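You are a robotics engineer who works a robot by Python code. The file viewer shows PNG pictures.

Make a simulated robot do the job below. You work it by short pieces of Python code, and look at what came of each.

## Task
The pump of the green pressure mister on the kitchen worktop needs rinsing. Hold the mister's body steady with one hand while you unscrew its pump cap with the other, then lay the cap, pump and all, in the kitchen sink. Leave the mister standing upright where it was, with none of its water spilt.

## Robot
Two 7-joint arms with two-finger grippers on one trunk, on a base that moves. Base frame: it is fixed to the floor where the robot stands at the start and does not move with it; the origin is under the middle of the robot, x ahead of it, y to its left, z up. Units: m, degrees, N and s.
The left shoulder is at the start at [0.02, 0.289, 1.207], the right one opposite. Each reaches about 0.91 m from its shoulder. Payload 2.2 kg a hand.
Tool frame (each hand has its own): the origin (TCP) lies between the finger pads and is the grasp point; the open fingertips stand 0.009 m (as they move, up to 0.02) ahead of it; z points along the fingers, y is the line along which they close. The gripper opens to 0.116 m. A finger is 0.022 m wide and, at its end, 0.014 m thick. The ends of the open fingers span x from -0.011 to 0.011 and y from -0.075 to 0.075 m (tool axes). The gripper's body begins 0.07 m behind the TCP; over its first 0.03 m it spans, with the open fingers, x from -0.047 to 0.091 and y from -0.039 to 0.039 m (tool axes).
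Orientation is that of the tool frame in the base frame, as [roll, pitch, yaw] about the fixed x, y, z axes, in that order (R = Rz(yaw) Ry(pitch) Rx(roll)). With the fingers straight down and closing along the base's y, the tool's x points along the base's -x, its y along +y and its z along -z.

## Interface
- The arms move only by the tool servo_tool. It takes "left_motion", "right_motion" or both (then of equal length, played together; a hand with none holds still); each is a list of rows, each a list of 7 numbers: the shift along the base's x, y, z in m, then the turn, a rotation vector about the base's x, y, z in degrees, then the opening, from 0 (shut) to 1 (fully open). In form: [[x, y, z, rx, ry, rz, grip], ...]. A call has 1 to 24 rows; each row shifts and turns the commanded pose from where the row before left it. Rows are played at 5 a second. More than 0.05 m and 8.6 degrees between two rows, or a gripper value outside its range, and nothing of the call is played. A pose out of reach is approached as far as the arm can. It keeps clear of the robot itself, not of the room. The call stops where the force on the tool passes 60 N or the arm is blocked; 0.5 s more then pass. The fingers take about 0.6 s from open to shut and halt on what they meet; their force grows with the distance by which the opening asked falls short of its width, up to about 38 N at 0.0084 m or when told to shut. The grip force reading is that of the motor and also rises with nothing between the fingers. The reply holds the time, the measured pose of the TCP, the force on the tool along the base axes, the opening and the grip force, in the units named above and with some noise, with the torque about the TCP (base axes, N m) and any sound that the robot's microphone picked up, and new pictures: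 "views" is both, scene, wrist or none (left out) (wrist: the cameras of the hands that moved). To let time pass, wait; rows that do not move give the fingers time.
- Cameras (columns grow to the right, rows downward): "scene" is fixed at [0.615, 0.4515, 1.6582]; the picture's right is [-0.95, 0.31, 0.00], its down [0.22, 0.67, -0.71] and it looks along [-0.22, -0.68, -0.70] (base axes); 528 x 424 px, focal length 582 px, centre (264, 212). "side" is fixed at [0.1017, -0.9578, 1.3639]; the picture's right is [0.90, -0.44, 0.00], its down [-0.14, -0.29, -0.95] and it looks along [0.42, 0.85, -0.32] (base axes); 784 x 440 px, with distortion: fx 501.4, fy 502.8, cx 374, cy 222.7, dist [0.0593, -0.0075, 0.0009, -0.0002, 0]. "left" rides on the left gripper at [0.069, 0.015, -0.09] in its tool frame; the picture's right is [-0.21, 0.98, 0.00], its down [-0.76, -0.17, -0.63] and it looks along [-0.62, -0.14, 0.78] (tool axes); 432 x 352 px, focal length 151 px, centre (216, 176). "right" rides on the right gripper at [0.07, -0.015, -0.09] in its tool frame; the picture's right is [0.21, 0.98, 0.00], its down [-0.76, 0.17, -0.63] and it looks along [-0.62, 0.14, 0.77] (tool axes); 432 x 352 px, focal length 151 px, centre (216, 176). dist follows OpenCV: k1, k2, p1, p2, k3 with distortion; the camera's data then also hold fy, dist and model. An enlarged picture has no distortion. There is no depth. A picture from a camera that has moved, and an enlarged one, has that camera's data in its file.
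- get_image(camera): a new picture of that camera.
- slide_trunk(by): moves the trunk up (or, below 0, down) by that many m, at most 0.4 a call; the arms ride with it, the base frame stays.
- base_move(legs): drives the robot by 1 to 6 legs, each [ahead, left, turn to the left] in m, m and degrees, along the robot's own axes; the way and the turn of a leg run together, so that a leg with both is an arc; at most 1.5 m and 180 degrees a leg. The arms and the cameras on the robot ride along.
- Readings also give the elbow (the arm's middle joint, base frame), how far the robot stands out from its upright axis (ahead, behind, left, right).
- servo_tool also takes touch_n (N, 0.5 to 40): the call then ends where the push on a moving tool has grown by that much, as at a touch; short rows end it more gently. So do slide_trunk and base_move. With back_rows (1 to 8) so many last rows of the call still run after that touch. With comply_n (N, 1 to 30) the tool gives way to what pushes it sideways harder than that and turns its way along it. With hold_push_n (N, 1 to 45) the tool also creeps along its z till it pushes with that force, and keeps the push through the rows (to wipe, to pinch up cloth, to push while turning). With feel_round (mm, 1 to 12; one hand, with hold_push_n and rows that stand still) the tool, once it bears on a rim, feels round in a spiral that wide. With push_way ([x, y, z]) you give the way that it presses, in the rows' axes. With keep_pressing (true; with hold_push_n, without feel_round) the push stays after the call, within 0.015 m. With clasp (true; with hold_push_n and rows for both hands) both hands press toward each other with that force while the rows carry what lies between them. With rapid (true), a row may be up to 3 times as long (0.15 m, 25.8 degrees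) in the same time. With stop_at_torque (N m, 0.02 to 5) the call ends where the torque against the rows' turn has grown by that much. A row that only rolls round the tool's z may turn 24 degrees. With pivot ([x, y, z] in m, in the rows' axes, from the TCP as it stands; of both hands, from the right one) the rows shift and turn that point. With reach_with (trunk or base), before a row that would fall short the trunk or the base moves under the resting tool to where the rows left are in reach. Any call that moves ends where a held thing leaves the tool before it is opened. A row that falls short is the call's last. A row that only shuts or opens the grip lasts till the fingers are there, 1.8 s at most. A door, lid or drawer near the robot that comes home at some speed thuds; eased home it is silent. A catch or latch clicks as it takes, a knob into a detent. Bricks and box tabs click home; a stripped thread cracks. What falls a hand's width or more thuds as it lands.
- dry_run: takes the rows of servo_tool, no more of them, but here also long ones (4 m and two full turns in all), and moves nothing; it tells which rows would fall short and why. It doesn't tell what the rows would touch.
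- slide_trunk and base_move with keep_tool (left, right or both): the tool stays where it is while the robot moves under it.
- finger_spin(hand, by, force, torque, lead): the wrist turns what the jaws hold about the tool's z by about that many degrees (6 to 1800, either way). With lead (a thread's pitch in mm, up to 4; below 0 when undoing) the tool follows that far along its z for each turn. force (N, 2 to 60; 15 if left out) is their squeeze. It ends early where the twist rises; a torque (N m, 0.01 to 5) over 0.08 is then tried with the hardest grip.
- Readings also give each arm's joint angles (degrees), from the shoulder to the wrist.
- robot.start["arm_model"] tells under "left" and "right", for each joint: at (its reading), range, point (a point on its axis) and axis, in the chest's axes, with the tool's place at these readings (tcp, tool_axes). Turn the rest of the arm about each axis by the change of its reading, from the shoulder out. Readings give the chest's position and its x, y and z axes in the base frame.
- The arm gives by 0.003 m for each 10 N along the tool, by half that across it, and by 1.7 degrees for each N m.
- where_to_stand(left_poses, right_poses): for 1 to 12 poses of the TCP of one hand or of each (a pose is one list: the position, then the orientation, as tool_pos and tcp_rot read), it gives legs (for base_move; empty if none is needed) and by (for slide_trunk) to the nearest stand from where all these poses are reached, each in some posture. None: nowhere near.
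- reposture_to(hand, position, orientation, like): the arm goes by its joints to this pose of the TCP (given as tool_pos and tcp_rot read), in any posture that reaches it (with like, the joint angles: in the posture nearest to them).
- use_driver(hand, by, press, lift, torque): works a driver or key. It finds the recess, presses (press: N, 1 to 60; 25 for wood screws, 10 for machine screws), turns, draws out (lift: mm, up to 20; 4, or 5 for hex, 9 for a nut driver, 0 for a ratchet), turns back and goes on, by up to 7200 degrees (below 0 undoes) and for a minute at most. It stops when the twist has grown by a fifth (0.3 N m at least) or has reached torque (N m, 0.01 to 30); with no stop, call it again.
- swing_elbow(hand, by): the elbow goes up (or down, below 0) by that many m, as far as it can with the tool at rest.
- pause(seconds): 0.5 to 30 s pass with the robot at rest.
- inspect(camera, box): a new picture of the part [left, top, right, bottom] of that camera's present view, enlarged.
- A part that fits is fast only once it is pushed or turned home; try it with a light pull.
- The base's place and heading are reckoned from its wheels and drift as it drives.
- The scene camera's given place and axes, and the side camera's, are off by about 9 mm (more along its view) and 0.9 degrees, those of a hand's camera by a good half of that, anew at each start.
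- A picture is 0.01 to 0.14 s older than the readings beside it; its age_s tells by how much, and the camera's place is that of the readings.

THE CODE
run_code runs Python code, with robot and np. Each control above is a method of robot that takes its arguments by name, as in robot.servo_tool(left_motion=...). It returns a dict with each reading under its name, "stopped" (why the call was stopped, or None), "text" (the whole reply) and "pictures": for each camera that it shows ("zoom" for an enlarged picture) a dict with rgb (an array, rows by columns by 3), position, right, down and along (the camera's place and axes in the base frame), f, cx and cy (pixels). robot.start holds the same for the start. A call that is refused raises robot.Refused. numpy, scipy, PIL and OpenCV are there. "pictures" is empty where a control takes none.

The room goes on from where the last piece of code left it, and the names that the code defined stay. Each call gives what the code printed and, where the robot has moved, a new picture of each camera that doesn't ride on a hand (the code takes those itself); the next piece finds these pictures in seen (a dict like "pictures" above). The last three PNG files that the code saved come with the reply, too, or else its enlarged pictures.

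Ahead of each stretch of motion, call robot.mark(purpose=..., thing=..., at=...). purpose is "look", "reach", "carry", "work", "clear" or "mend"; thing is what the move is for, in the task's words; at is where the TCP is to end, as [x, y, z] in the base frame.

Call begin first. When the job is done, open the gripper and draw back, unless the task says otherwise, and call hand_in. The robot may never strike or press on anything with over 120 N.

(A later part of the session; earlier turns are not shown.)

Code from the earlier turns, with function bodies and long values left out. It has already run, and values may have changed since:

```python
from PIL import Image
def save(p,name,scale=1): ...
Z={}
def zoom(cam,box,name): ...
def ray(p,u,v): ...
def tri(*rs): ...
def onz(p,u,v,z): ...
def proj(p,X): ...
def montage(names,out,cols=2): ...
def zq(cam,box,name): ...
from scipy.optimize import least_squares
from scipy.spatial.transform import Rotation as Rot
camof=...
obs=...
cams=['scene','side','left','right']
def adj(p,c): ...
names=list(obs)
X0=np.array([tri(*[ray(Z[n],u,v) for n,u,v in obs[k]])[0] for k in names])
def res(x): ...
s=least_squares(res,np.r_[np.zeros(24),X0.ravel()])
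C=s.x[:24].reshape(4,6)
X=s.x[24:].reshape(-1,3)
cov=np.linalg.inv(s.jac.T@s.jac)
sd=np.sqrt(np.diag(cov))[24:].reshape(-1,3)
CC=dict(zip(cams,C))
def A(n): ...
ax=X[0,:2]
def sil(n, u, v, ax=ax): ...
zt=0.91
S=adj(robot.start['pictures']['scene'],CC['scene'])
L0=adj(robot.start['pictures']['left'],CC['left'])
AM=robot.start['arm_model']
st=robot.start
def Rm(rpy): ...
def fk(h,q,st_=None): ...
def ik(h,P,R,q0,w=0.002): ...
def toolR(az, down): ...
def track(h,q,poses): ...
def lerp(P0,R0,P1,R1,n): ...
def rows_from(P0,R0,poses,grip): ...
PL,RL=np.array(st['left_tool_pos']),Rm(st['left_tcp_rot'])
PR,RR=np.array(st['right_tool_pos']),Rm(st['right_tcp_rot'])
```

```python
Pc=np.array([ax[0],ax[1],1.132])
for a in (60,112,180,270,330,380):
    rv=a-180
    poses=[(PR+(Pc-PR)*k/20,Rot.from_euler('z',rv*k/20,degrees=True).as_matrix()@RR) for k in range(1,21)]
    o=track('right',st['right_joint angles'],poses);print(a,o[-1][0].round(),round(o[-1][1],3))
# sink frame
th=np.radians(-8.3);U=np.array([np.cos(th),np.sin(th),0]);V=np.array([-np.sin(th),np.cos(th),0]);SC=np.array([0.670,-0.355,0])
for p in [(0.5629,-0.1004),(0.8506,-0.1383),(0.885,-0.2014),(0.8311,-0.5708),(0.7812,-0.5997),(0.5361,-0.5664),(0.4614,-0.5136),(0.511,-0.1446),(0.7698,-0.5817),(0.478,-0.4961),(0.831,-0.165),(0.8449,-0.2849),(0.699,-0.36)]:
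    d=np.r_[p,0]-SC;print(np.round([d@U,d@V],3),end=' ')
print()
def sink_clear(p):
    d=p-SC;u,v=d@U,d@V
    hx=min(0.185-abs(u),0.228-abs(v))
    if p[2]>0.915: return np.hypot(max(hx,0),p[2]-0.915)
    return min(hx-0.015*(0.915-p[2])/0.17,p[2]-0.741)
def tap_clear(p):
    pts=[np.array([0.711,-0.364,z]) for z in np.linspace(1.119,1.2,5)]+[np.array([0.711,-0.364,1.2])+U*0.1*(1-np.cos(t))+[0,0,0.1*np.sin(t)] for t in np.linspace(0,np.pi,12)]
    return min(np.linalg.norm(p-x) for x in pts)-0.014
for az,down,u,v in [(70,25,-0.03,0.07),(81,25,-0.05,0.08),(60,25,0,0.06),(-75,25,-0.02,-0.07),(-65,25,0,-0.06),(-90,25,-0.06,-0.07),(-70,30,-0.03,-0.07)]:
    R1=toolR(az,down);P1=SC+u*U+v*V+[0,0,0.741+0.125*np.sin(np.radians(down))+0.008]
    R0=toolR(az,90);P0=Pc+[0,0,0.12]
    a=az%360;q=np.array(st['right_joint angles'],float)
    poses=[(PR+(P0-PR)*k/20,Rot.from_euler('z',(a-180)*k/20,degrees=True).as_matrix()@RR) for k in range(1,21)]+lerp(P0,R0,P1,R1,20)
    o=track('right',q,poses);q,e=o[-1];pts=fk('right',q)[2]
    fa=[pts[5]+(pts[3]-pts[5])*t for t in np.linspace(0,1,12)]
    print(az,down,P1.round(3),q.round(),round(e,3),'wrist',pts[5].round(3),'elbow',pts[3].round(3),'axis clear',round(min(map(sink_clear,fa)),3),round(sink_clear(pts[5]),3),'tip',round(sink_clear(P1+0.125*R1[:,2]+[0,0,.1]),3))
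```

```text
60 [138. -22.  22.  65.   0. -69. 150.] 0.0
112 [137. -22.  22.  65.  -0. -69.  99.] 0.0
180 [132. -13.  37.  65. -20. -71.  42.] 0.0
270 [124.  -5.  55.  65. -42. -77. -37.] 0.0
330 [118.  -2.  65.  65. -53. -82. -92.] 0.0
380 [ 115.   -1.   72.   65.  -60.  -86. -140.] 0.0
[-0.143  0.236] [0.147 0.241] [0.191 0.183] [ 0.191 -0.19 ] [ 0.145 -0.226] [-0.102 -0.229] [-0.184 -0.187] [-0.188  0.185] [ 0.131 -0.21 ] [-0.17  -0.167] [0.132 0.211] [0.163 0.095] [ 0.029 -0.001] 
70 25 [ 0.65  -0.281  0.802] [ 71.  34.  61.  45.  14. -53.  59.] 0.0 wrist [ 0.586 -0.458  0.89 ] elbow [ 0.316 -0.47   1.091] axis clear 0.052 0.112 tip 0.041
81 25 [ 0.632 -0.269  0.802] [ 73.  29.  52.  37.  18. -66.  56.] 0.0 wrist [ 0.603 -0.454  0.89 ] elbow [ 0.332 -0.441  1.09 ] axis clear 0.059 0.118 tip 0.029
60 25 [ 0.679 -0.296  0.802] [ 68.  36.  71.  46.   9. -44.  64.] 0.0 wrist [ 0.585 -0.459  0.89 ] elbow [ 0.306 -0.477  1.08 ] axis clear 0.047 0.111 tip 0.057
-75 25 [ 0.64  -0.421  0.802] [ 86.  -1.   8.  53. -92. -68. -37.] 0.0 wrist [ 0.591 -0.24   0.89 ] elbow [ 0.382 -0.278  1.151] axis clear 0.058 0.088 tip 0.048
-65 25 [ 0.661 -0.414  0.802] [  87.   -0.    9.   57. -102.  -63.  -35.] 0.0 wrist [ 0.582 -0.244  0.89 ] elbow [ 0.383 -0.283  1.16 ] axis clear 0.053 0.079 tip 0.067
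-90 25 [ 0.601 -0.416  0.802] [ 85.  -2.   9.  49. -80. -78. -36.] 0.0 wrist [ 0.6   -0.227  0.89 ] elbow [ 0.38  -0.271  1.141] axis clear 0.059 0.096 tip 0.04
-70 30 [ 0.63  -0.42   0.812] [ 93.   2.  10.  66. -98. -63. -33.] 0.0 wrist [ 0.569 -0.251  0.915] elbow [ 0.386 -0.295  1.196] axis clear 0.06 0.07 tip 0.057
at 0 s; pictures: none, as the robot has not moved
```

```python
def hand_pts(w=0.058):
    pts=[]
    for s_ in(-1,1):
        for x in(-0.013,0.013):
            for y,z in[(w,0.012),(w+0.017,0.012),(w,-0.03),(w+0.02,-0.03),(0.04,-0.06)]:pts.append([x,s_*y,z])
    for x in(-0.047,0.04):
        for y in(-0.04,0.04):
            for z in(-0.07,-0.1,-0.14,-0.2):pts.append([x,y,z])
    for x in(0.06,0.1):
        for y in(-0.035,0.035):
            for z in(-0.075,-0.125):pts.append([x,y,z])
    return np.array(pts)
def seg(p,a,b):
    a,b=np.array(a),np.array(b);t=np.clip((p-a)@(b-a)/((b-a)@(b-a)),0,1);return np.linalg.norm(p-a-t*(b-a))
def mister_clear(p):
    r=np.linalg.norm(p[:2]-ax);z=p[2]
    R_=np.interp(z,[0.9,1.04,1.077,1.104,1.106,1.128,1.129,1.171],[.055,.055,.03,.03,.035,.035,.018,.018])
    d=r-R_ if z<1.171 else np.hypot(max(r-.018,0),z-1.171)
    return min(d,seg(p,[*ax,1.096],[0.458,0.036,1.096])-.009,seg(p,[*ax,1.096],[0.638,0.011,1.096])-.016,seg(p,[0.638,0.011,1.09],[0.638,0.011,.99])-.01,z-0.912)
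def bez(ps,t):
    ps=[np.array(p,float) for p in ps]
    while len(ps)>1: ps=[a+(b-a)*t for a,b in zip(ps[:-1],ps[1:])]
    return ps[0]
def ease(n,k=0.5):
    t=np.arange(1,n+1)/n;return (1-k)*t+k*(3*t*t-2*t**3)
RgL=toolR(-60,10);PgL=np.array([ax[0],ax[1],0.98]);PpL=PgL-0.115*RgL[:,2]
n=20
rv=Rot.from_matrix(RgL@RL.T).as_rotvec()
posesL=[(bez([PL,[0.44,0.2,1.25],PpL-0.09*RgL[:,2]+[0,0,0.03],PpL],t),Rot.from_rotvec(rv*t).as_matrix()@RL) for t in ease(n,0.4)]
PhR=np.array([ax[0],ax[1],1.205]);RhR=toolR(55,90)
rv2=Rot.from_matrix(RhR@RR.T).as_rotvec()
posesR=[(bez([PR,[0.40,-0.14,1.275],[0.53,-0.03,1.27],PhR],t),Rot.from_rotvec(rv2*t).as_matrix()@RR) for t in ease(n,0.4)]
for (p,r),(p2,r2) in zip(posesL,posesR):
    a=hand_pts()@r.T+p;b=hand_pts()@r2.T+p2
    print(p.round(3),round(min(map(mister_clear,a)),3),round(min(map(mister_clear,b)),3),round(np.linalg.norm(a[:,None]-b[None],axis=2).min(),3))
rowsL=rows_from(PL,RL,posesL,1);rowsR=rows_from(PR,RR,posesR,np.linspace(1,0.8,n))
for r_ in(rowsL,rowsR):
    r_=np.array(r_);print(np.linalg.norm(r_[:,:3],axis=1).max(),np.linalg.norm(r_[:,3:6],axis=1).max())
print(robot.dry_run(left_motion=rowsL,right_motion=rowsR)['text'])
```

```text
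[0.458 0.119 1.332] 0.163 0.199 0.146
[0.456 0.129 1.321] 0.155 0.19 0.147
[0.454 0.138 1.306] 0.146 0.179 0.15
[0.453 0.147 1.29 ] 0.136 0.168 0.152
[0.451 0.156 1.271] 0.126 0.155 0.153
[0.45  0.163 1.25 ] 0.115 0.143 0.155
[0.449 0.169 1.227] 0.106 0.131 0.156
[0.449 0.174 1.203] 0.101 0.116 0.157
[0.45  0.177 1.178] 0.099 0.103 0.153
[0.451 0.178 1.154] 0.097 0.093 0.153
[0.453 0.178 1.129] 0.101 0.085 0.16
[0.456 0.176 1.106] 0.099 0.08 0.17
[0.459 0.172 1.085] 0.091 0.074 0.17
[0.463 0.167 1.065] 0.099 0.069 0.172
[0.467 0.16  1.048] 0.09 0.064 0.177
[0.472 0.153 1.033] 0.082 0.061 0.178
[0.477 0.145 1.021] 0.07 0.057 0.163
[0.481 0.137 1.012] 0.067 0.053 0.149
[0.486 0.129 1.005] 0.059 0.048 0.137
[0.49  0.121 1.   ] 0.054 0.047 0.127
0.024823715888119744 8.081770084337618
0.01975516029456258 7.487499999999995
every row is in reach
at 0 s; pictures: scene, side
```

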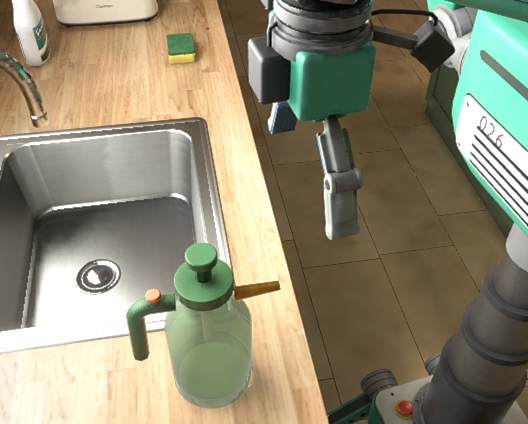

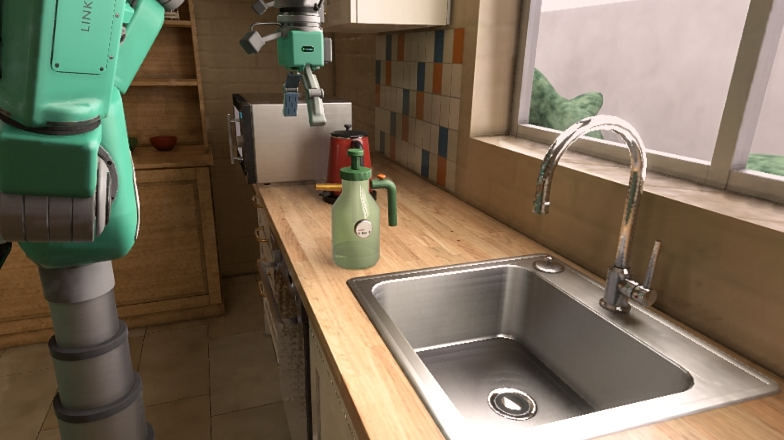

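```python
def show(r):
    for k in ('stopped','clock'):print(k,r.get(k),end='; ')
    print()
    for h in('left','right'):
        if h+'_tool_pos' in r:
            print(h,r[h+'_tool_pos'],r[h+'_tcp_rot'],'F',r[h+'_force'],'T',r[h+'_wrist_torque'],'gap',r[h+'_finger_gap'],r[h+'_gripper_force'],'q',r[h+'_joint angles'],'elb',r[h+'_elbow'])
robot.mark(purpose='reach',thing="mister's body and pump cap",at=[float(x) for x in PgL])
r=robot.servo_tool(left_motion=rowsL,right_motion=rowsR,views='wrist')
print(r['text'])
cmdL=posesL[-1];cmdR=posesR[-1]
Z['L1']=robot.get_image(camera='left')['pictures']['left'];Z['R1']=robot.get_image(camera='right')['pictures']['right']
save(Z['L1'],'a.png',2.5);save(Z['R1'],'b.png',2.5)
r1=r
```

```text
clock: 5.5
left_tool_pos: [0.488, 0.1229, 1.0023]
left_tcp_rot: [-179.0, -80.3, -61.0]
left_force: [-1.2, -0.1, 0.1]
left_wrist_torque: [0.0, 0.01, 0.01]
left_finger_gap: 0.1142
left_gripper_force: 0.0
left_joint angles: [57.9, 58.0, 98.8, 121.1, 14.1, 4.2, 52.0]
left_elbow: [0.2095, 0.5814, 1.0936]
right_tool_pos: [0.5449, 0.0239, 1.2075]
right_tcp_rot: [179.7, 0.0, 54.9]
right_force: [0.7, -0.6, -0.2]
right_wrist_torque: [0.01, -0.08, -0.01]
right_finger_gap: 0.0911
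right_gripper_force: 0.0
right_joint angles: [139.0, -15.2, 33.4, 59.1, -11.8, -78.7, 162.0]
right_elbow: [0.2689, -0.1763, 1.4522]
left joints allow a turn about the tool's z of: [360.0, -190.0]
right joints allow a turn about the tool's z of: [10.0, -360.0]
trunk travel left (down, up): [-0.35, 0.14]
robot x, y, heading: [-0.0024, -0.0036, 0.2]
stands out: [0.602, 0.275, 0.655, 0.356]
chest position: [0.0046, 0.0035, 1.2065]
chest axes: [[1.0, 0.0, -0.0037], [0.0, 1.0, -0.0027], [0.0037, 0.0027, 1.0]]
at 6 s; pictures: scene, side, a.png, b.png
```

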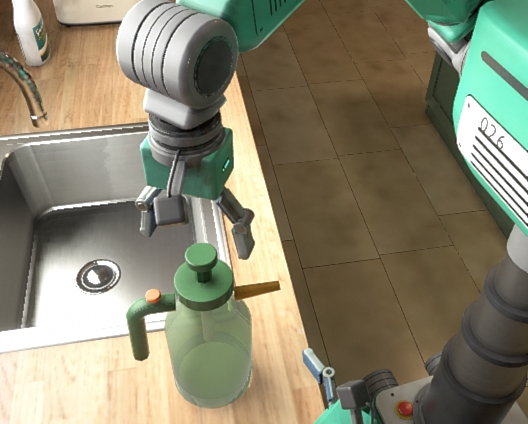

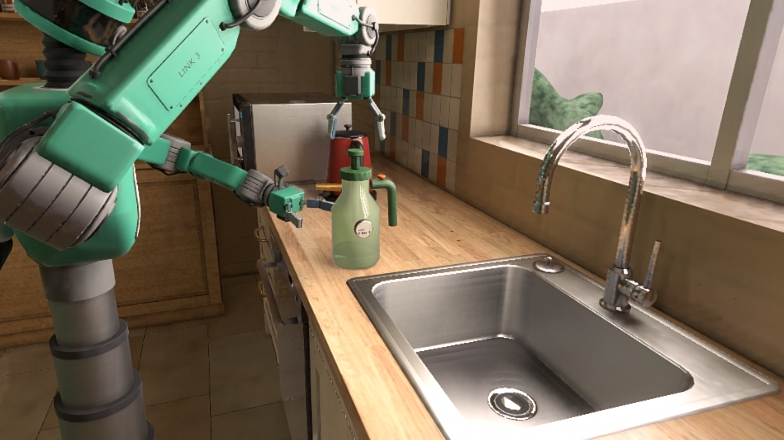

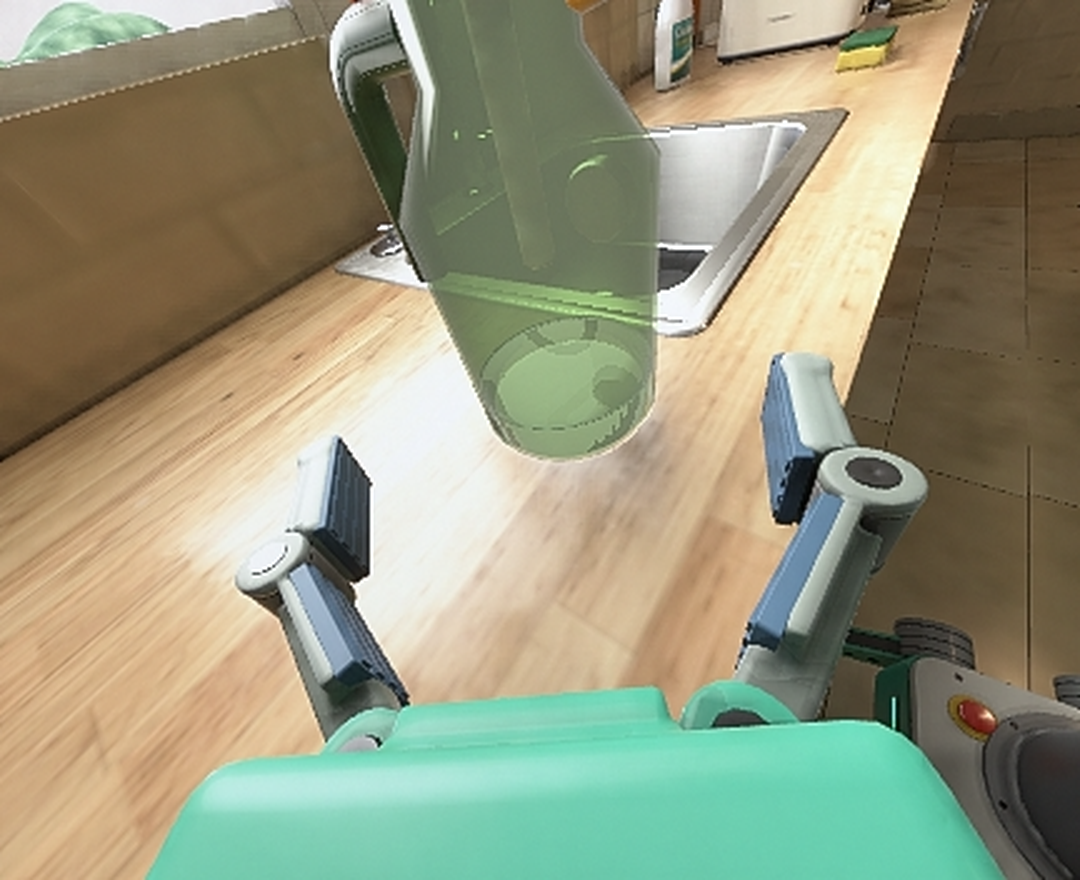

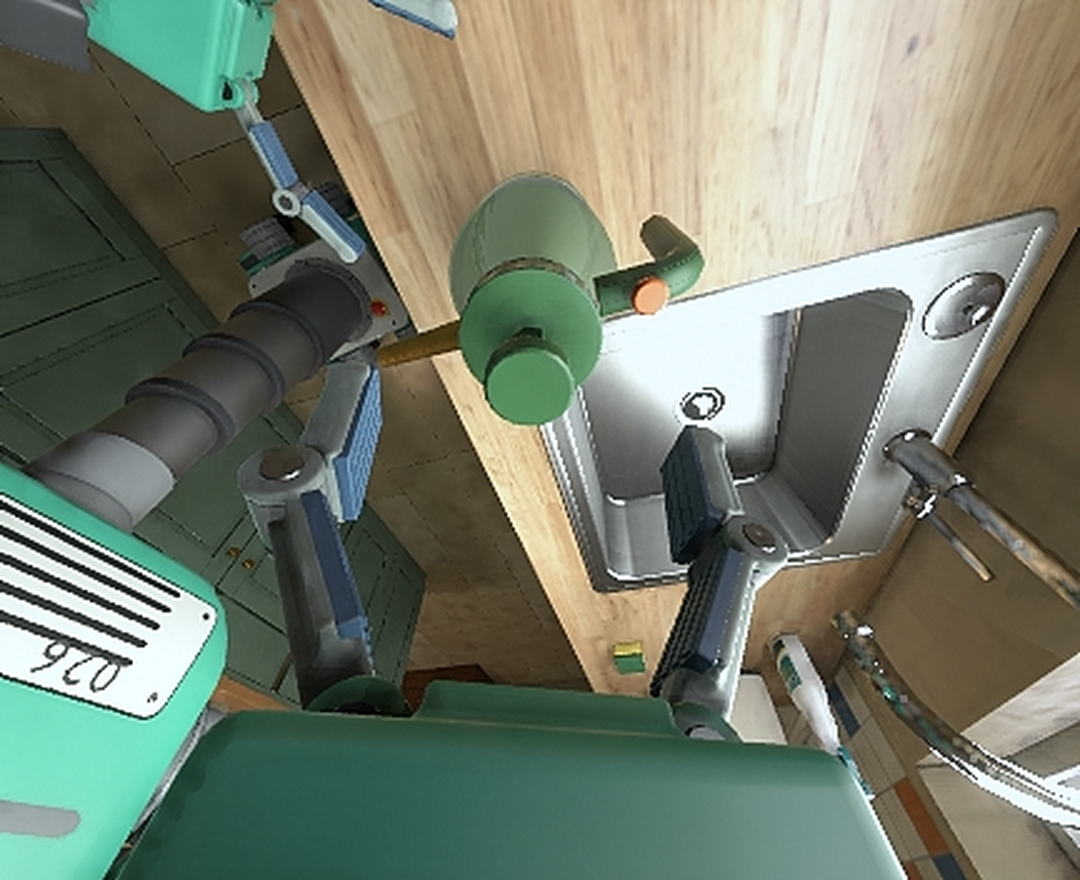

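```python
zq('left',[85,125,205,245],'L1a');zq('left',[280,115,400,235],'L1b');zq('left',[140,10,300,195],'L1c')
zq('right',[85,115,205,235],'R1a');zq('right',[230,145,350,265],'R1b');zq('right',[165,65,290,175],'R1c')
for out,ns in(('a.png',['L1a','L1b','L1c']),('b.png',['R1a','R1b','R1c'])):
    montage(ns,out,2);im=Image.open(out);im.resize((im.width*2,im.height*2),Image.LANCZOS).save(out)
zq('side',[270,90,420,235],'S1');save(Z['S1'],'c.png',2)
for n in('L1a','L1b','L1c','R1a','R1b','R1c','S1'):print(n,Z[n]['rgb'].shape,Z[n]['f'],Z[n]['cx'],Z[n]['cy'])
```

```text
L1a (352, 432, 3) 442.8 424.3 149.6
L1b (352, 432, 3) 442.8 -147.7 178.9
L1c (352, 432, 3) 287.2 208.4 315.8
R1a (352, 432, 3) 442.8 424.3 178.9
R1b (352, 432, 3) 442.8 -1.1 90.9
R1c (352, 432, 3) 483.1 179.2 355.2
S1 (443, 784, 3) 1542.5 480.8 405.7
at 6 s; pictures: a.png, b.png, c.png
```

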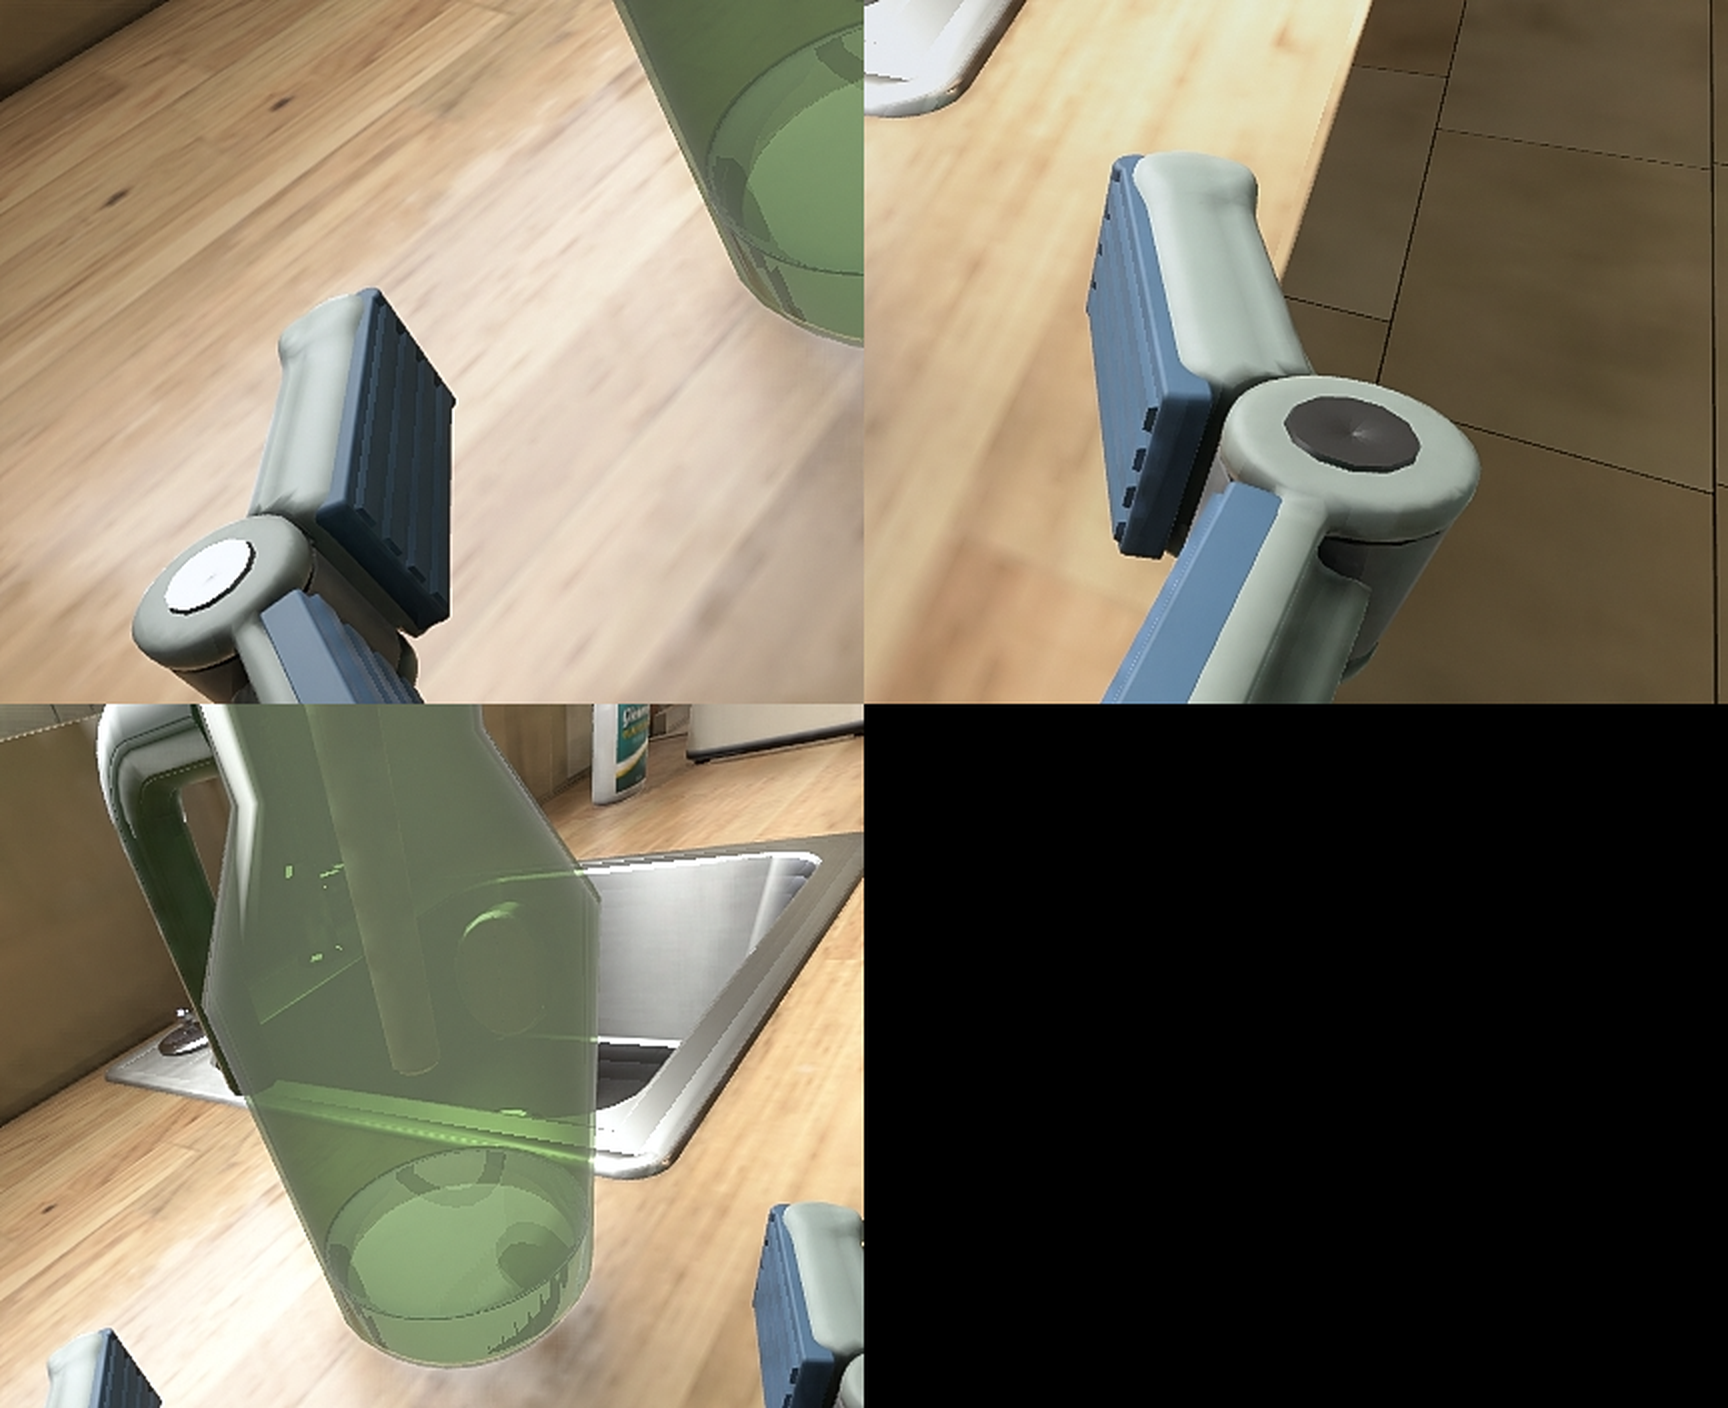

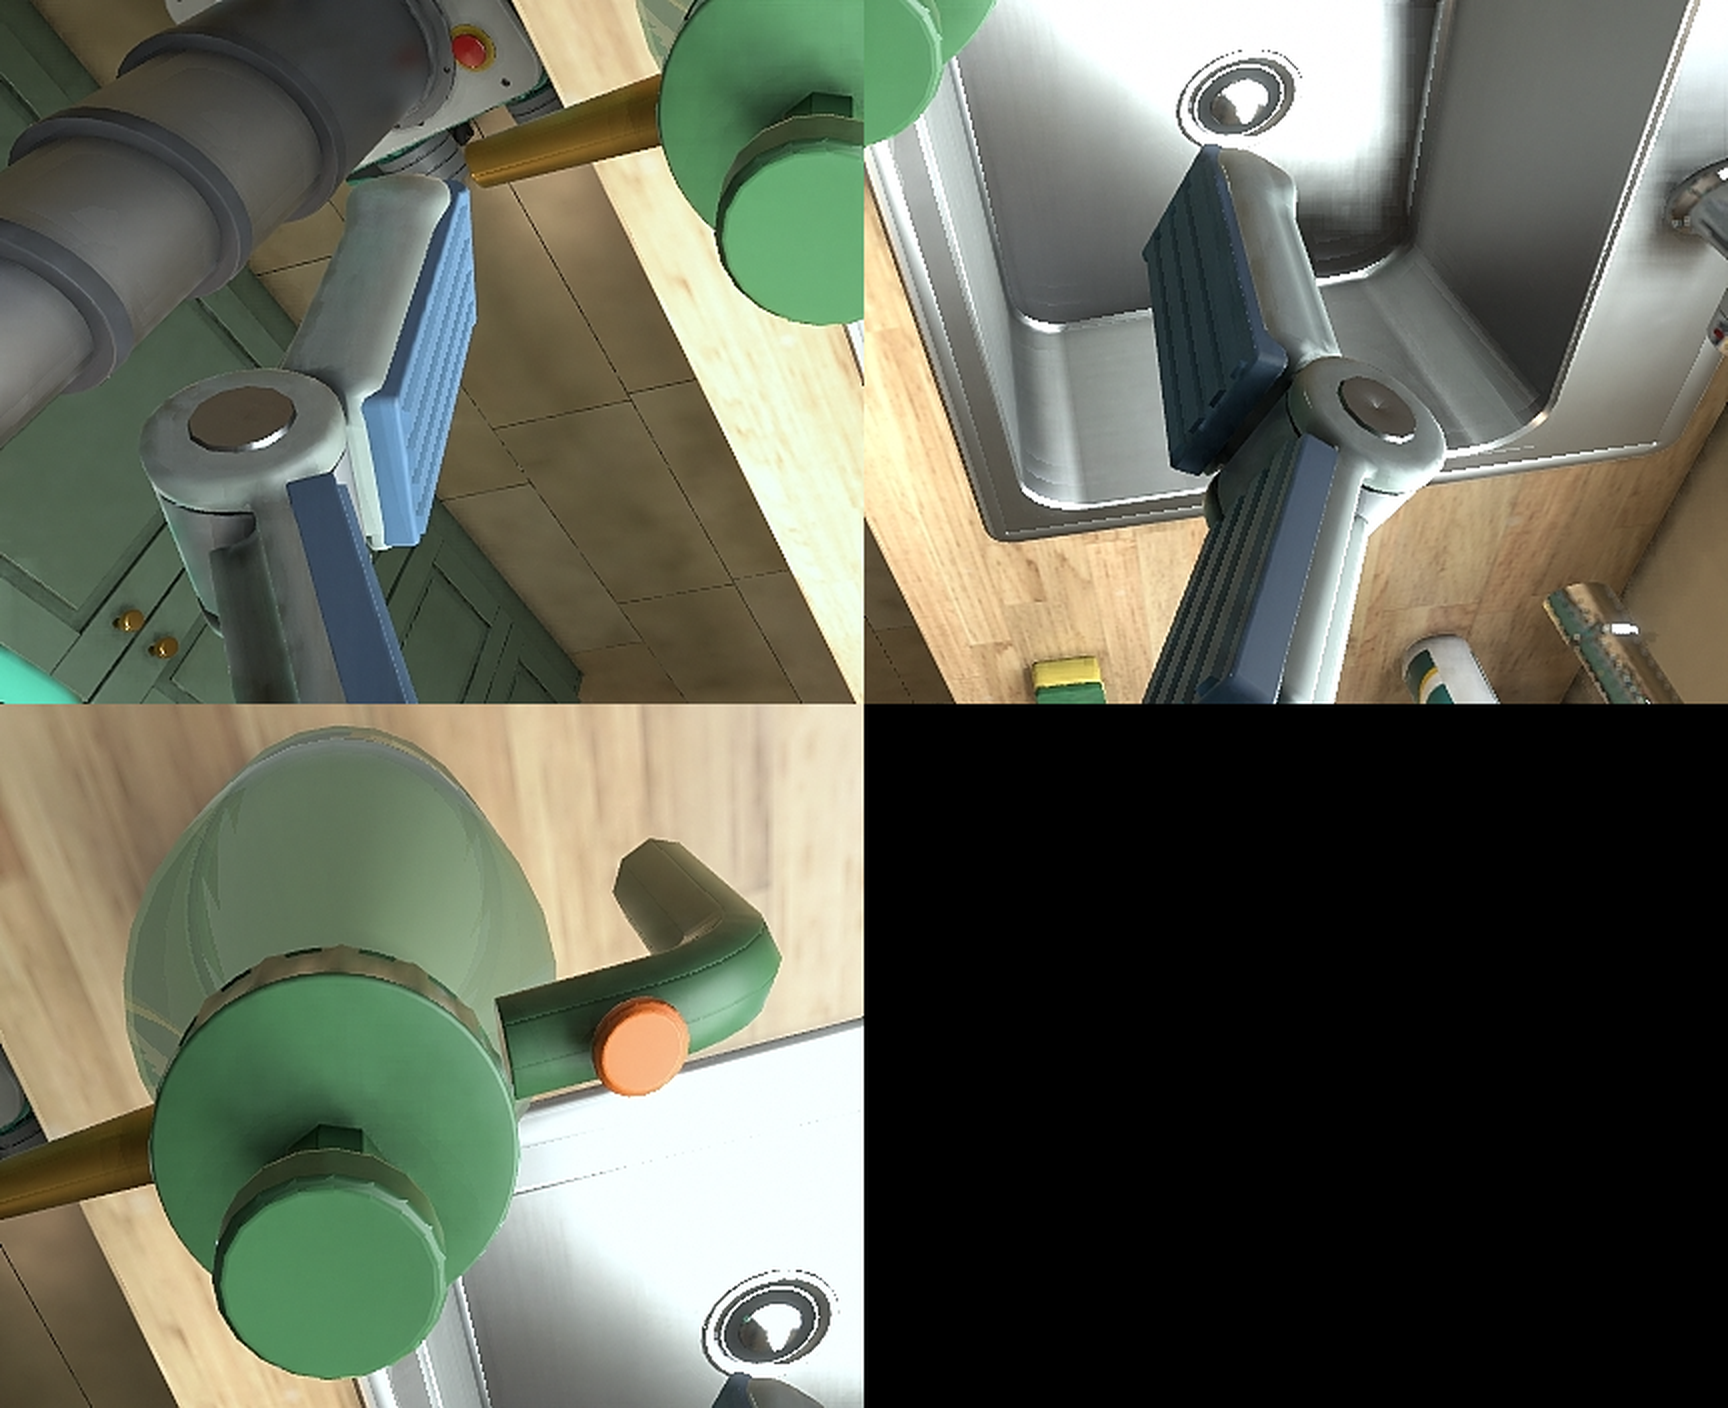

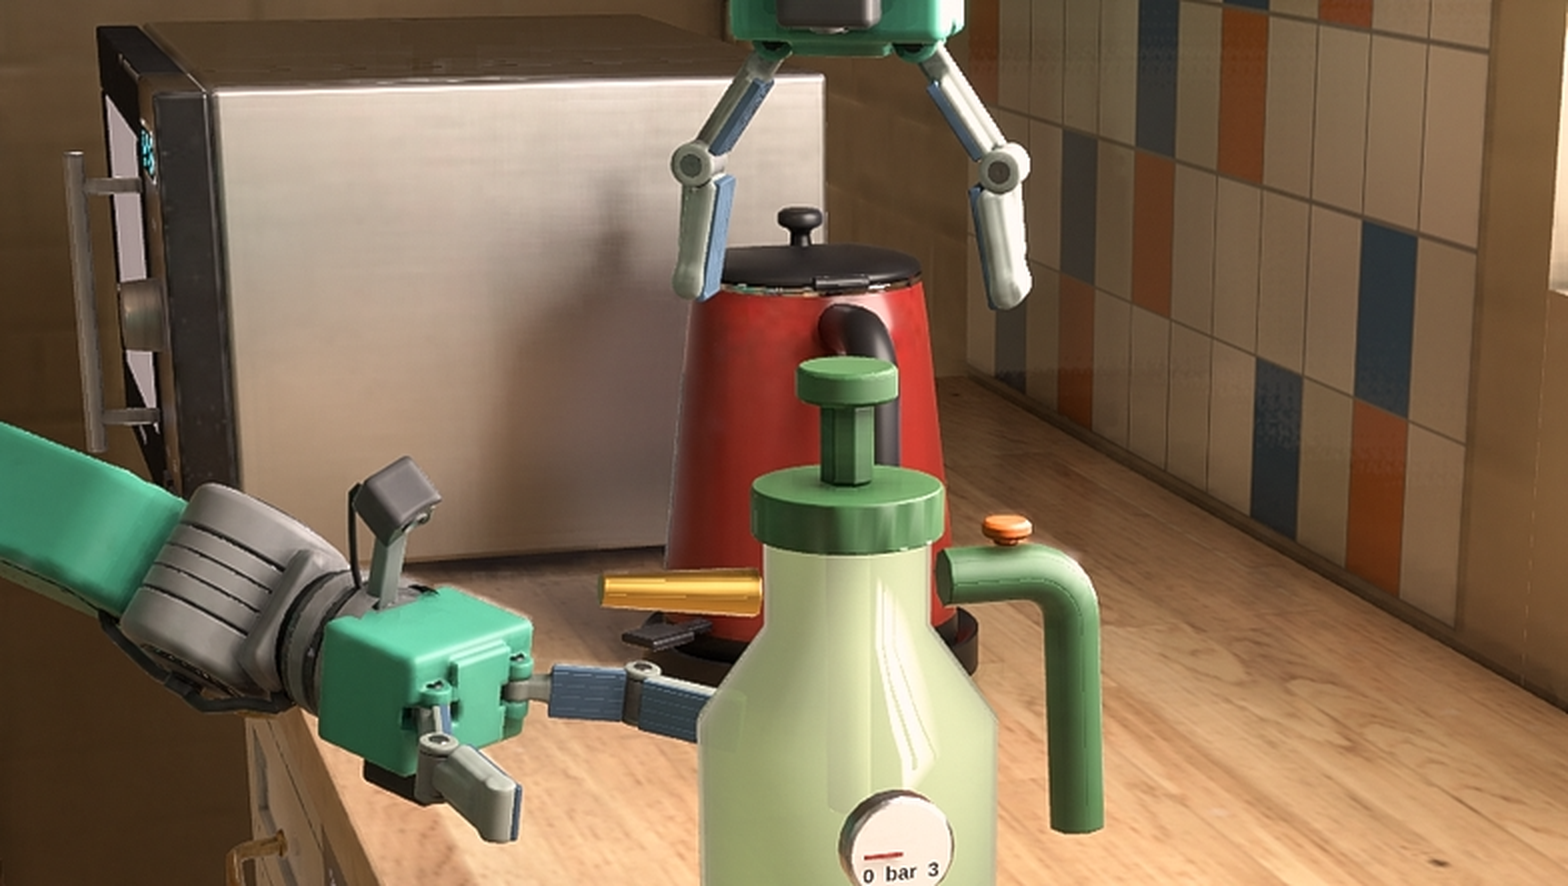

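```python
T1={h:(np.array(r1[h+'_tool_pos']),Rm(r1[h+'_tcp_rot'])) for h in('left','right')}
T0={'left':(PL,RL),'right':(PR,RR)}
TT={n:T0[camof[n]] for n in('lz','l_sink','rz','r_sink')}
for n in('L1a','L1b','L1c','L1'):camof[n]='left';TT[n]=T1['left']
for n in('R1a','R1b','R1c','R1'):camof[n]='right';TT[n]=T1['right']
camof['S1']='side';camof['hand']='side'
def cam(n,C):
    c=C[cams.index(camof[n])]
    if n in TT:
        R=TT[n][1];c=np.r_[R@c[:3],R@c[3:]]
    return adj(Z[n],c)
obs2={k:list(v) for k,v in obs.items()}
obs2['button']+=[('R1c',320.5,172.5)];obs2['nozzle']+=[('R1a',237,83.5)];obs2['drain']+=[('R1b',187,49.5)]
obs2['tap']+=[('R1b',(1575-864)/2,598/2)]
pads={'left':[('L1a',-1,[(378,290),(455,402),(340,505),(449,617)],(209,576)),('L1b',1,[(250,162),(223,310),(296,395),(256,552)],(489,433))],
      'right':[('R1a',-1,[(468,187),(476,320),(400,400),(418,545)],(242,419)),('R1b',1,[(339,150),(279,257),(394,355),(309,468)],(512,408))]}
gap={'left':0.1142,'right':0.0911}
silb=[('L1c',u/2,v/2) for u,v in[(205,306),(250,401),(300,511),(600,206),(597,396),(593,556)]]+[('L1a',613/2,0),('L1a',735/2,134)]+[('g',56,40),('g',540,35),('g',63,430),('g',537,430),('z1',174,215),('z1',369,205)]
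circ_knob=[('R1c',u/2,v/2) for u,v in[(217,574),(440,581),(330,674),(330,484)]]+[('cc',173,92),('cc',319,92),('cc',246,38),('cc',246,144)]
circ_cap=[('R1c',u/2,v/2) for u,v in[(155,446),(340,269),(516,446)]]+[('cc',121,208),('cc',397,205),('cc',260,312)]
def res2(x,verbose=False):
    C=x[:24].reshape(4,6);X=x[24:51].reshape(-1,3);rb,rk,rc,hw,pl,dw,ztl,ztr,hx,hy,hz=x[51:];r=[];out={}
    for i,c in enumerate(cams):
        s=1 if i<2 else .55
        r+=list(C[i,:3]/(0.006*s))+list(C[i,3:]/np.radians(0.55*s))
    for j,k in enumerate(names):
        for n,u,v in obs2[k]:
            p=cam(n,C);sig=max(1.0,p['f']*0.0015)*(3 if k in('tap','plug','hend') else 1)*(1.5 if n in TT else 1)
            r+=list((proj(p,X[j])-[u,v])/sig)
    r+=list((X[0,:2]-X[1,:2])/0.0002);a=X[1,:2]
    for h,zt in(('left',ztl),('right',ztr)):
        P,R=T1[h]
        for n,s,cs,hg in pads[h]:
            p=cam(n,C);w=s*(gap[h]/2+dw)
            for loc,uv in zip([(hw,w,zt),(-hw,w,zt),(hw,w,zt-pl),(-hw,w,zt-pl)],cs):
                e=(proj(p,P+R@np.array(loc))-np.array(uv)/2);r+=list(e/2.5)
            e=proj(p,P+R@np.array([hx,s*(gap[h]/2+hy),zt-hz]))-np.array(hg)/2;r+=list(e/1.0)
    p=cam('S1',C)
    for h,zt,sx,pts in(('right',ztr,-1,[(691,165),(1000,171)]),('left',ztl,1,[(437,742),(642,668)])):
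        P,R=T1[h];pr=sorted([proj(p,P+R@np.array([sx*hx,s*(gap[h]/2+hy),zt-hz])) for s in(-1,1)],key=lambda t:t[0])
        for q,uv in zip(pr,pts):r+=list((q-np.array(uv)/2)/1.5);out[h+str(uv)]=q-np.array(uv)/2
    r+=[(hw-0.011)/0.0005,(ztl-0.009)/0.001,dw/0.001]
    for n,u,v in silb:
        o,d=ray(cam(n,C),u,v);h_=d[:2]/np.linalg.norm(d[:2]);w=a-o[:2];e=abs(h_[0]*w[1]-h_[1]*w[0])-rb;r.append(e/0.0005);out[(n,u,v)]=round(e,4)
    for cs,z,rr in((circ_knob,X[0,2],rk),(circ_cap,X[1,2],rc)):
        for n,u,v in cs:
            e=np.linalg.norm(onz(cam(n,C),u,v,z)[:2]-a)-rr;r.append(e/0.0005);out[(n,u,v)]=round(e,4)
    if verbose:print(out)
    return np.array(r)
s2=least_squares(res2,np.r_[np.zeros(24),X.ravel(),0.055,0.017,0.034,0.011,0.04,0,0.009,0.015,0.014,0.008,0.047],x_scale=0.001)
C2=s2.x[:24].reshape(4,6);X2=s2.x[24:51].reshape(-1,3)
sd=np.sqrt(np.diag(np.linalg.inv(s2.jac.T@s2.jac)))
print('cost',s2.cost,len(s2.fun))
for c,v in zip(cams,C2):print(c,v[:3],np.degrees(v[3:]))
for k,v,e in zip(names,X2,sd[24:51].reshape(-1,3)):print(k,v,e)
print('rb,rk,rc,hw,pl,dw,ztl,ztr,hx,hy,hz',s2.x[51:])
res2(s2.x,True)
for h in T1:
    P,R=T1[h];print(h,'axis in tool',R.T@(np.r_[X2[1,:2],0.98 if h=='left' else X2[1,2]]-P))
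print(cmdL[0],T1['left'][0],cmdR[0],T1['right'][0])
```

```text
cost 530.6580437337067 171
scene [-0.0055 -0.0026 -0.0045] [-0.0831  0.1624  0.2556]
side [-0.0005  0.0067  0.0062] [-0.3522 -0.5432 -0.306 ]
left [ 0.0033 -0.0019  0.005 ] [-0.0475 -0.64   -0.0465]
right [0.0038 0.0011 0.0032] [-0.013   0.0477 -0.0767]
knob [0.5422 0.0211 1.1697] [0.0003 0.0003 0.0011]
captop [0.5422 0.0211 1.1278] [0.0002 0.0003 0.0012]
button [0.6017 0.0139 1.1124] [0.0005 0.0006 0.0013]
nozzle [0.4541 0.0341 1.0981] [0.0005 0.0005 0.0013]
gauge [ 0.5356 -0.0401  1.0124] [0.0019 0.0019 0.0024]
hend [0.6335 0.0106 0.9905] [0.0027 0.003  0.0037]
drain [ 0.6942 -0.3586  0.7455] [0.0015 0.0018 0.0026]
plug [ 0.9155 -0.1978  0.9216] [0.0088 0.0067 0.0065]
tap [ 0.7075 -0.361   1.1212] [0.0025 0.004  0.0027]
rb,rk,rc,hw,pl,dw,ztl,ztr,hx,hy,hz [0.0545 0.0168 0.0335 0.0108 0.0319 0.0003 0.0075 0.008  0.0124 0.0065
 0.0412]
{'right(691, 165)': array([ 1.5176, -1.3863]), 'right(1000, 171)': array([-1.7506, -0.5976]), 'left(437, 742)': array([-0.524 ,  2.6586]), 'left(642, 668)': array([4.7603, 0.7358]), ('L1c', 102.5, 153.0): np.float64(-0.0003), ('L1c', 125.0, 200.5): np.float64(-0.0006), ('L1c', 150.0, 255.5): np.float64(-0.0004), ('L1c', 300.0, 103.0): np.float64(-0.0002), ('L1c', 298.5, 198.0): np.float64(0.0002), ('L1c', 296.5, 278.0): np.float64(0.0002), ('L1a', 306.5, 0): np.float64(0.0002), ('L1a', 367.5, 134): np.float64(0.0008), ('g', 56, 40): np.float64(-0.0001), ('g', 540, 35): np.float64(-0.0001), ('g', 63, 430): np.float64(-0.0002), ('g', 537, 430): np.float64(0.0007), ('z1', 174, 215): np.float64(-0.0001), ('z1', 369, 205): np.float64(-0.0), ('R1c', 108.5, 287.0): np.float64(0.0005), ('R1c', 220.0, 290.5): np.float64(-0.0005), ('R1c', 165.0, 337.0): np.float64(-0.0002), ('R1c', 165.0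, 242.0): np.float64(-0.0), ('cc', 173, 92): np.float64(0.0004), ('cc', 319, 92): np.float64(0.0002), ('cc', 246, 38): np.float64(-0.0002), ('cc', 246, 144): np.float64(-0.0002), ('R1c', 77.5, 223.0): np.float64(-0.0005), ('R1c', 170.0, 134.5): np.float64(0.0006), ('R1c', 258.0, 223.0): np.float64(-0.0003), ('cc', 121, 208): np.float64(0.0003), ('cc', 397, 205): np.float64(0.0004), ('cc', 260, 312): np.float64(-0.0005)}
left axis in tool [-0.0026  0.004   0.1174]
right axis in tool [-0.0039 -0.001   0.0797]
[0.4903 0.1214 1.    ] [0.488  0.1229 1.0023] [0.5469 0.0234 1.205 ] [0.5449 0.0239 1.2075]
at 6 s; pictures: none, as the robot has not moved
```

```python
for Cx in (C2,np.zeros((4,6))):
  for h in T1:
    P,R=T1[h]
    for n,s,cs,hg in pads[h]:
        p=cam(n,Cx);o_=[]
        for xx,uv in zip([.011,-.011,.011,-.011,.0124],cs+[hg]):
            o,d=ray(p,uv[0]/2,uv[1]/2);o=R.T@(o-P);d=R.T@d;o_.append((o+d*(xx-o[0])/d[0])[1:])
        print(h,s,*o_)
  print()
print(np.round(s2.fun,1))
```

```text
left -1 [-0.0667  0.0127] [-0.0664  0.0117] [-0.0538 -0.0259] [-0.0533 -0.0261] [-0.0633 -0.0339]
left 1 [0.0668 0.0126] [0.0667 0.0119] [ 0.0535 -0.0255] [ 0.0536 -0.026 ] [ 0.0634 -0.0338]
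right -1 [-0.0483  0.0113] [-0.0487  0.0125] [-0.0422 -0.0266] [-0.0426 -0.0261] [-0.0523 -0.0329]
right 1 [0.0482 0.0103] [0.0494 0.0116] [ 0.0425 -0.0268] [ 0.0433 -0.0262] [ 0.0523 -0.0329]

left -1 [-0.0621  0.005 ] [-0.0626  0.0051] [-0.0492 -0.0327] [-0.0495 -0.032 ] [-0.0581 -0.0404]
left 1 [0.0666 0.0048] [0.067  0.0053] [ 0.0535 -0.0323] [ 0.0541 -0.0318] [ 0.0629 -0.0403]
right -1 [-0.0474  0.002 ] [-0.0483  0.0047] [-0.0417 -0.0336] [-0.0425 -0.0321] [-0.0511 -0.0396]
right 1 [0.0431 0.0009] [0.0452 0.0037] [ 0.0377 -0.0338] [ 0.0394 -0.0323] [ 0.0468 -0.0396]

[ -0.9  -0.4  -0.7  -0.2   0.3   0.5  -0.1   1.1   1.   -0.6  -1.   -0.6
   1.   -0.6   1.5  -0.2  -2.1  -0.2   1.1   0.3   1.   -0.    0.2  -0.3
   0.1  -0.5   0.2   0.3  -0.1  -0.9   0.   -1.1   0.2   0.8   0.3   0.5
   0.5  -0.2   0.1  -0.7   1.   -1.2   0.6  -0.9   1.2   0.7  -0.8  -0.9
   0.2  -0.9  -0.1  -0.6   0.1  -0.4   0.2  -0.8   0.4  -0.2   0.1  -0.3
  -0.2  -0.2   0.3   0.2   0.5  -0.2   0.3  -0.5  -0.2   0.3   0.4  -1.3
  -1.7  -0.3  -0.3  -0.4   0.1  -0.1   0.2  -0.3  -0.2  -0.1   0.4  -0.3
   0.1  -0.1   0.6  -0.1  -0.3   0.1   0.2   0.1   9.6   2.8   9.1   2.1
  -4.6  -1.3  -5.4  -1.9  -0.9  -0.8 -13.    7.5 -11.8   6.3   8.2  -2.8
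   6.4  -3.6   1.   -0.8   2.4   3.7   2.1   4.4  -5.9  -4.9  -4.8  -4.3
   1.3   1.   -2.3   1.7  -3.1   2.4   3.7  -3.2   2.9  -3.   -0.5   0.6
   1.   -0.9  -1.2  -0.4  -0.3   1.8   3.2   0.5  -0.3  -1.5   0.3  -0.7
  -1.3  -0.8  -0.3   0.4   0.3   0.3   1.6  -0.2  -0.2  -0.3   1.3  -0.2
  -0.    0.9  -1.   -0.4  -0.    0.9   0.4  -0.4  -0.4  -1.    1.2  -0.5
   0.6   0.8  -1. ]
at 6 s; pictures: none, as the robot has not moved
```

```python
def res3(x,verbose=False):
    C=x[:24].reshape(4,6);X=x[24:51].reshape(-1,3);rb,rk,rc,hw,hx=x[51:56];F={'left':x[56:62],'right':x[62:68]};r=[];out={}
    for i,c in enumerate(cams):
        s=1 if i<2 else .55
        r+=list(C[i,:3]/(0.006*s))+list(C[i,3:]/np.radians(0.55*s))
    for j,k in enumerate(names):
        for n,u,v in obs2[k]:
            p=cam(n,C);sig=max(1.0,p['f']*0.0015)*(3 if k in('tap','plug','hend') else 1)*(1.5 if n in TT else 1)
            r+=list((proj(p,X[j])-[u,v])/sig)
    r+=list((X[0,:2]-X[1,:2])/0.0002);a=X[1,:2]
    for h in F:
        P,R=T1[h];yt,zt,yb,zb,yh,zh=F[h]
        for n,s,cs,hg in pads[h]:
            p=cam(n,C)
            for loc,uv in zip([(hw,s*yt,zt),(-hw,s*yt,zt),(hw,s*yb,zb),(-hw,s*yb,zb)],cs):
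                r+=list((proj(p,P+R@np.array(loc))-np.array(uv)/2)/2.0)
            r+=list((proj(p,P+R@np.array([hx,s*yh,zh]))-np.array(hg)/2)/1.0)
    p=cam('S1',C)
    for h,sx,pts in(('right',-1,[(691,165),(1000,171)]),('left',1,[(437,742),(642,668)])):
        P,R=T1[h];yt,zt,yb,zb,yh,zh=F[h];pr=sorted([proj(p,P+R@np.array([sx*hx,s*yh,zh])) for s in(-1,1)],key=lambda t:t[0])
        for q,uv in zip(pr,pts):r+=list((q-np.array(uv)/2)/1.5);out[h+str(uv)]=q-np.array(uv)/2
    r+=[(hw-0.0105)/0.0007,(F['left'][1]-0.009)/0.001]
    for n,u,v in silb:
        o,d=ray(cam(n,C),u,v);h_=d[:2]/np.linalg.norm(d[:2]);w=a-o[:2];e=abs(h_[0]*w[1]-h_[1]*w[0])-rb;r.append(e/0.0005)
    for cs,z,rr in((circ_knob,X[0,2],rk),(circ_cap,X[1,2],rc)):
        for n,u,v in cs:
            e=np.linalg.norm(onz(cam(n,C),u,v,z)[:2]-a)-rr;r.append(e/0.0005)
    if verbose:print(out)
    return np.array(r)
s3=least_squares(res3,np.r_[s2.x[:51],0.055,0.017,0.034,0.011,0.013,.066,.009,.053,-.028,.063,-.036,.048,.014,.042,-.024,.052,-.03],x_scale=0.001)
C3=s3.x[:24].reshape(4,6);X3=s3.x[24:51].reshape(-1,3)
sd=np.sqrt(np.diag(np.linalg.inv(s3.jac.T@s3.jac)))
print('cost',s3.cost,len(s3.fun))
for c,v in zip(cams,C3):print(c,v[:3],np.degrees(v[3:]))
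for k,v,e in zip(names,X3,sd[24:51].reshape(-1,3)):print(k,v,e)
print(s3.x[51:56],s3.x[56:62],s3.x[62:68],sd[62:68])
res3(s3.x,True)
for h in T1:
    P,R=T1[h];print(h,'axis in tool',R.T@(np.r_[X3[1,:2],0.982 if h=='left' else X3[1,2]]-P))
```

```text
cost 19.237340543523082 170
scene [-0.0055 -0.0022 -0.0024] [0.0618 0.1811 0.2745]
side [0.0013 0.0016 0.0041] [-0.1773 -0.4458 -0.1329]
left [-0.0003 -0.003   0.0029] [-0.2744  0.2284 -0.2068]
right [0.0037 0.0011 0.0026] [ 0.0809  0.294  -0.0615]
knob [0.5421 0.0216 1.1695] [0.0003 0.0004 0.0011]
captop [0.542  0.0216 1.1272] [0.0002 0.0003 0.0012]
button [0.6019 0.014  1.1108] [0.0005 0.0006 0.0014]
nozzle [0.4534 0.0343 1.097 ] [0.0006 0.0005 0.0013]
gauge [ 0.5348 -0.0406  1.0113] [0.0019 0.0019 0.0024]
hend [0.6334 0.0107 0.9886] [0.0027 0.003  0.0037]
drain [ 0.6943 -0.3585  0.7422] [0.0016 0.0018 0.0027]
plug [ 0.9156 -0.1974  0.9185] [0.0087 0.0067 0.0065]
tap [ 0.7083 -0.3619  1.1189] [0.0025 0.004  0.0028]
[0.0547 0.0168 0.0336 0.0107 0.0116] [ 0.0647  0.0085  0.0515 -0.0291  0.061  -0.0367] [ 0.0489  0.0118  0.0427 -0.0265  0.0531 -0.0323] [0.0005 0.0012 0.0004 0.0012 0.0005 0.0013]
{'right(691, 165)': array([ 0.2846, -0.7285]), 'right(1000, 171)': array([-0.6347, -0.3132]), 'left(437, 742)': array([0.0571, 0.7325]), 'left(642, 668)': array([1.0637, 0.6934])}
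left axis in tool [-0.0007  0.0039  0.1165]
right axis in tool [-0.0036 -0.0015  0.0803]
at 6 s; pictures: none, as the robot has not moved
```

```python
ax=X3[1,:2].copy()
P,R=T1['left']
tgt=np.r_[ax,0.982]+0.003*R[:,2]
d=tgt-P
lat=d-R[:,2]*(d@R[:,2])
ts=np.array([0.15,0.36,0.57,0.75,0.88,0.96,1.0]);tl=np.array([0.3,0.7,1,1,1,1,1])
pts=[P+(d-lat)*a+lat*b for a,b in zip(ts,tl)]
poses=[(p,R) for p in pts]+[(tgt,R)]*5
rows=rows_from(P,R,poses,[1]*8+[0.92,0.86,0.8,0.8])
robot.mark(purpose='reach',thing="mister's body",at=[float(x) for x in tgt])
r=robot.servo_tool(left_motion=rows,views='wrist');show(r);print(tgt)
r2=r
Z['L2']=robot.get_image(camera='left')['pictures']['left'];save(Z['L2'],'a.png',2.5)
zq('right',[165,65,290,175],'R2c');save(Z['R2c'],'b.png',2)
zq('side',[290,130,420,275],'S2');save(Z['S2'],'c.png',2)
```

```text
stopped None; clock 8.6; 
left [0.5445, 0.0185, 0.9803] [-179.7, -80.3, -60.5] F [-0.2, -0.5, -0.7] T [0.01, -0.07, 0.04] gap 0.1081 36.6 q [59.3, 38.6, 98.3, 106.7, 13.4, 9.1, 51.1] elb [0.2851, 0.4917, 1.0558]
right [0.5454, 0.0237, 1.2064] [179.7, 0.1, 54.9] F [-0.1, 0.0, 0.2] T [-0.01, -0.01, -0.01] gap 0.0911 0.0 q [139.0, -15.3, 33.4, 59.1, -11.7, -78.8, 162.1] elb [0.268, -0.1732, 1.4504]
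[0.5435 0.019  0.9815]
at 9 s; pictures: scene, side, a.png, b.png, c.png
```

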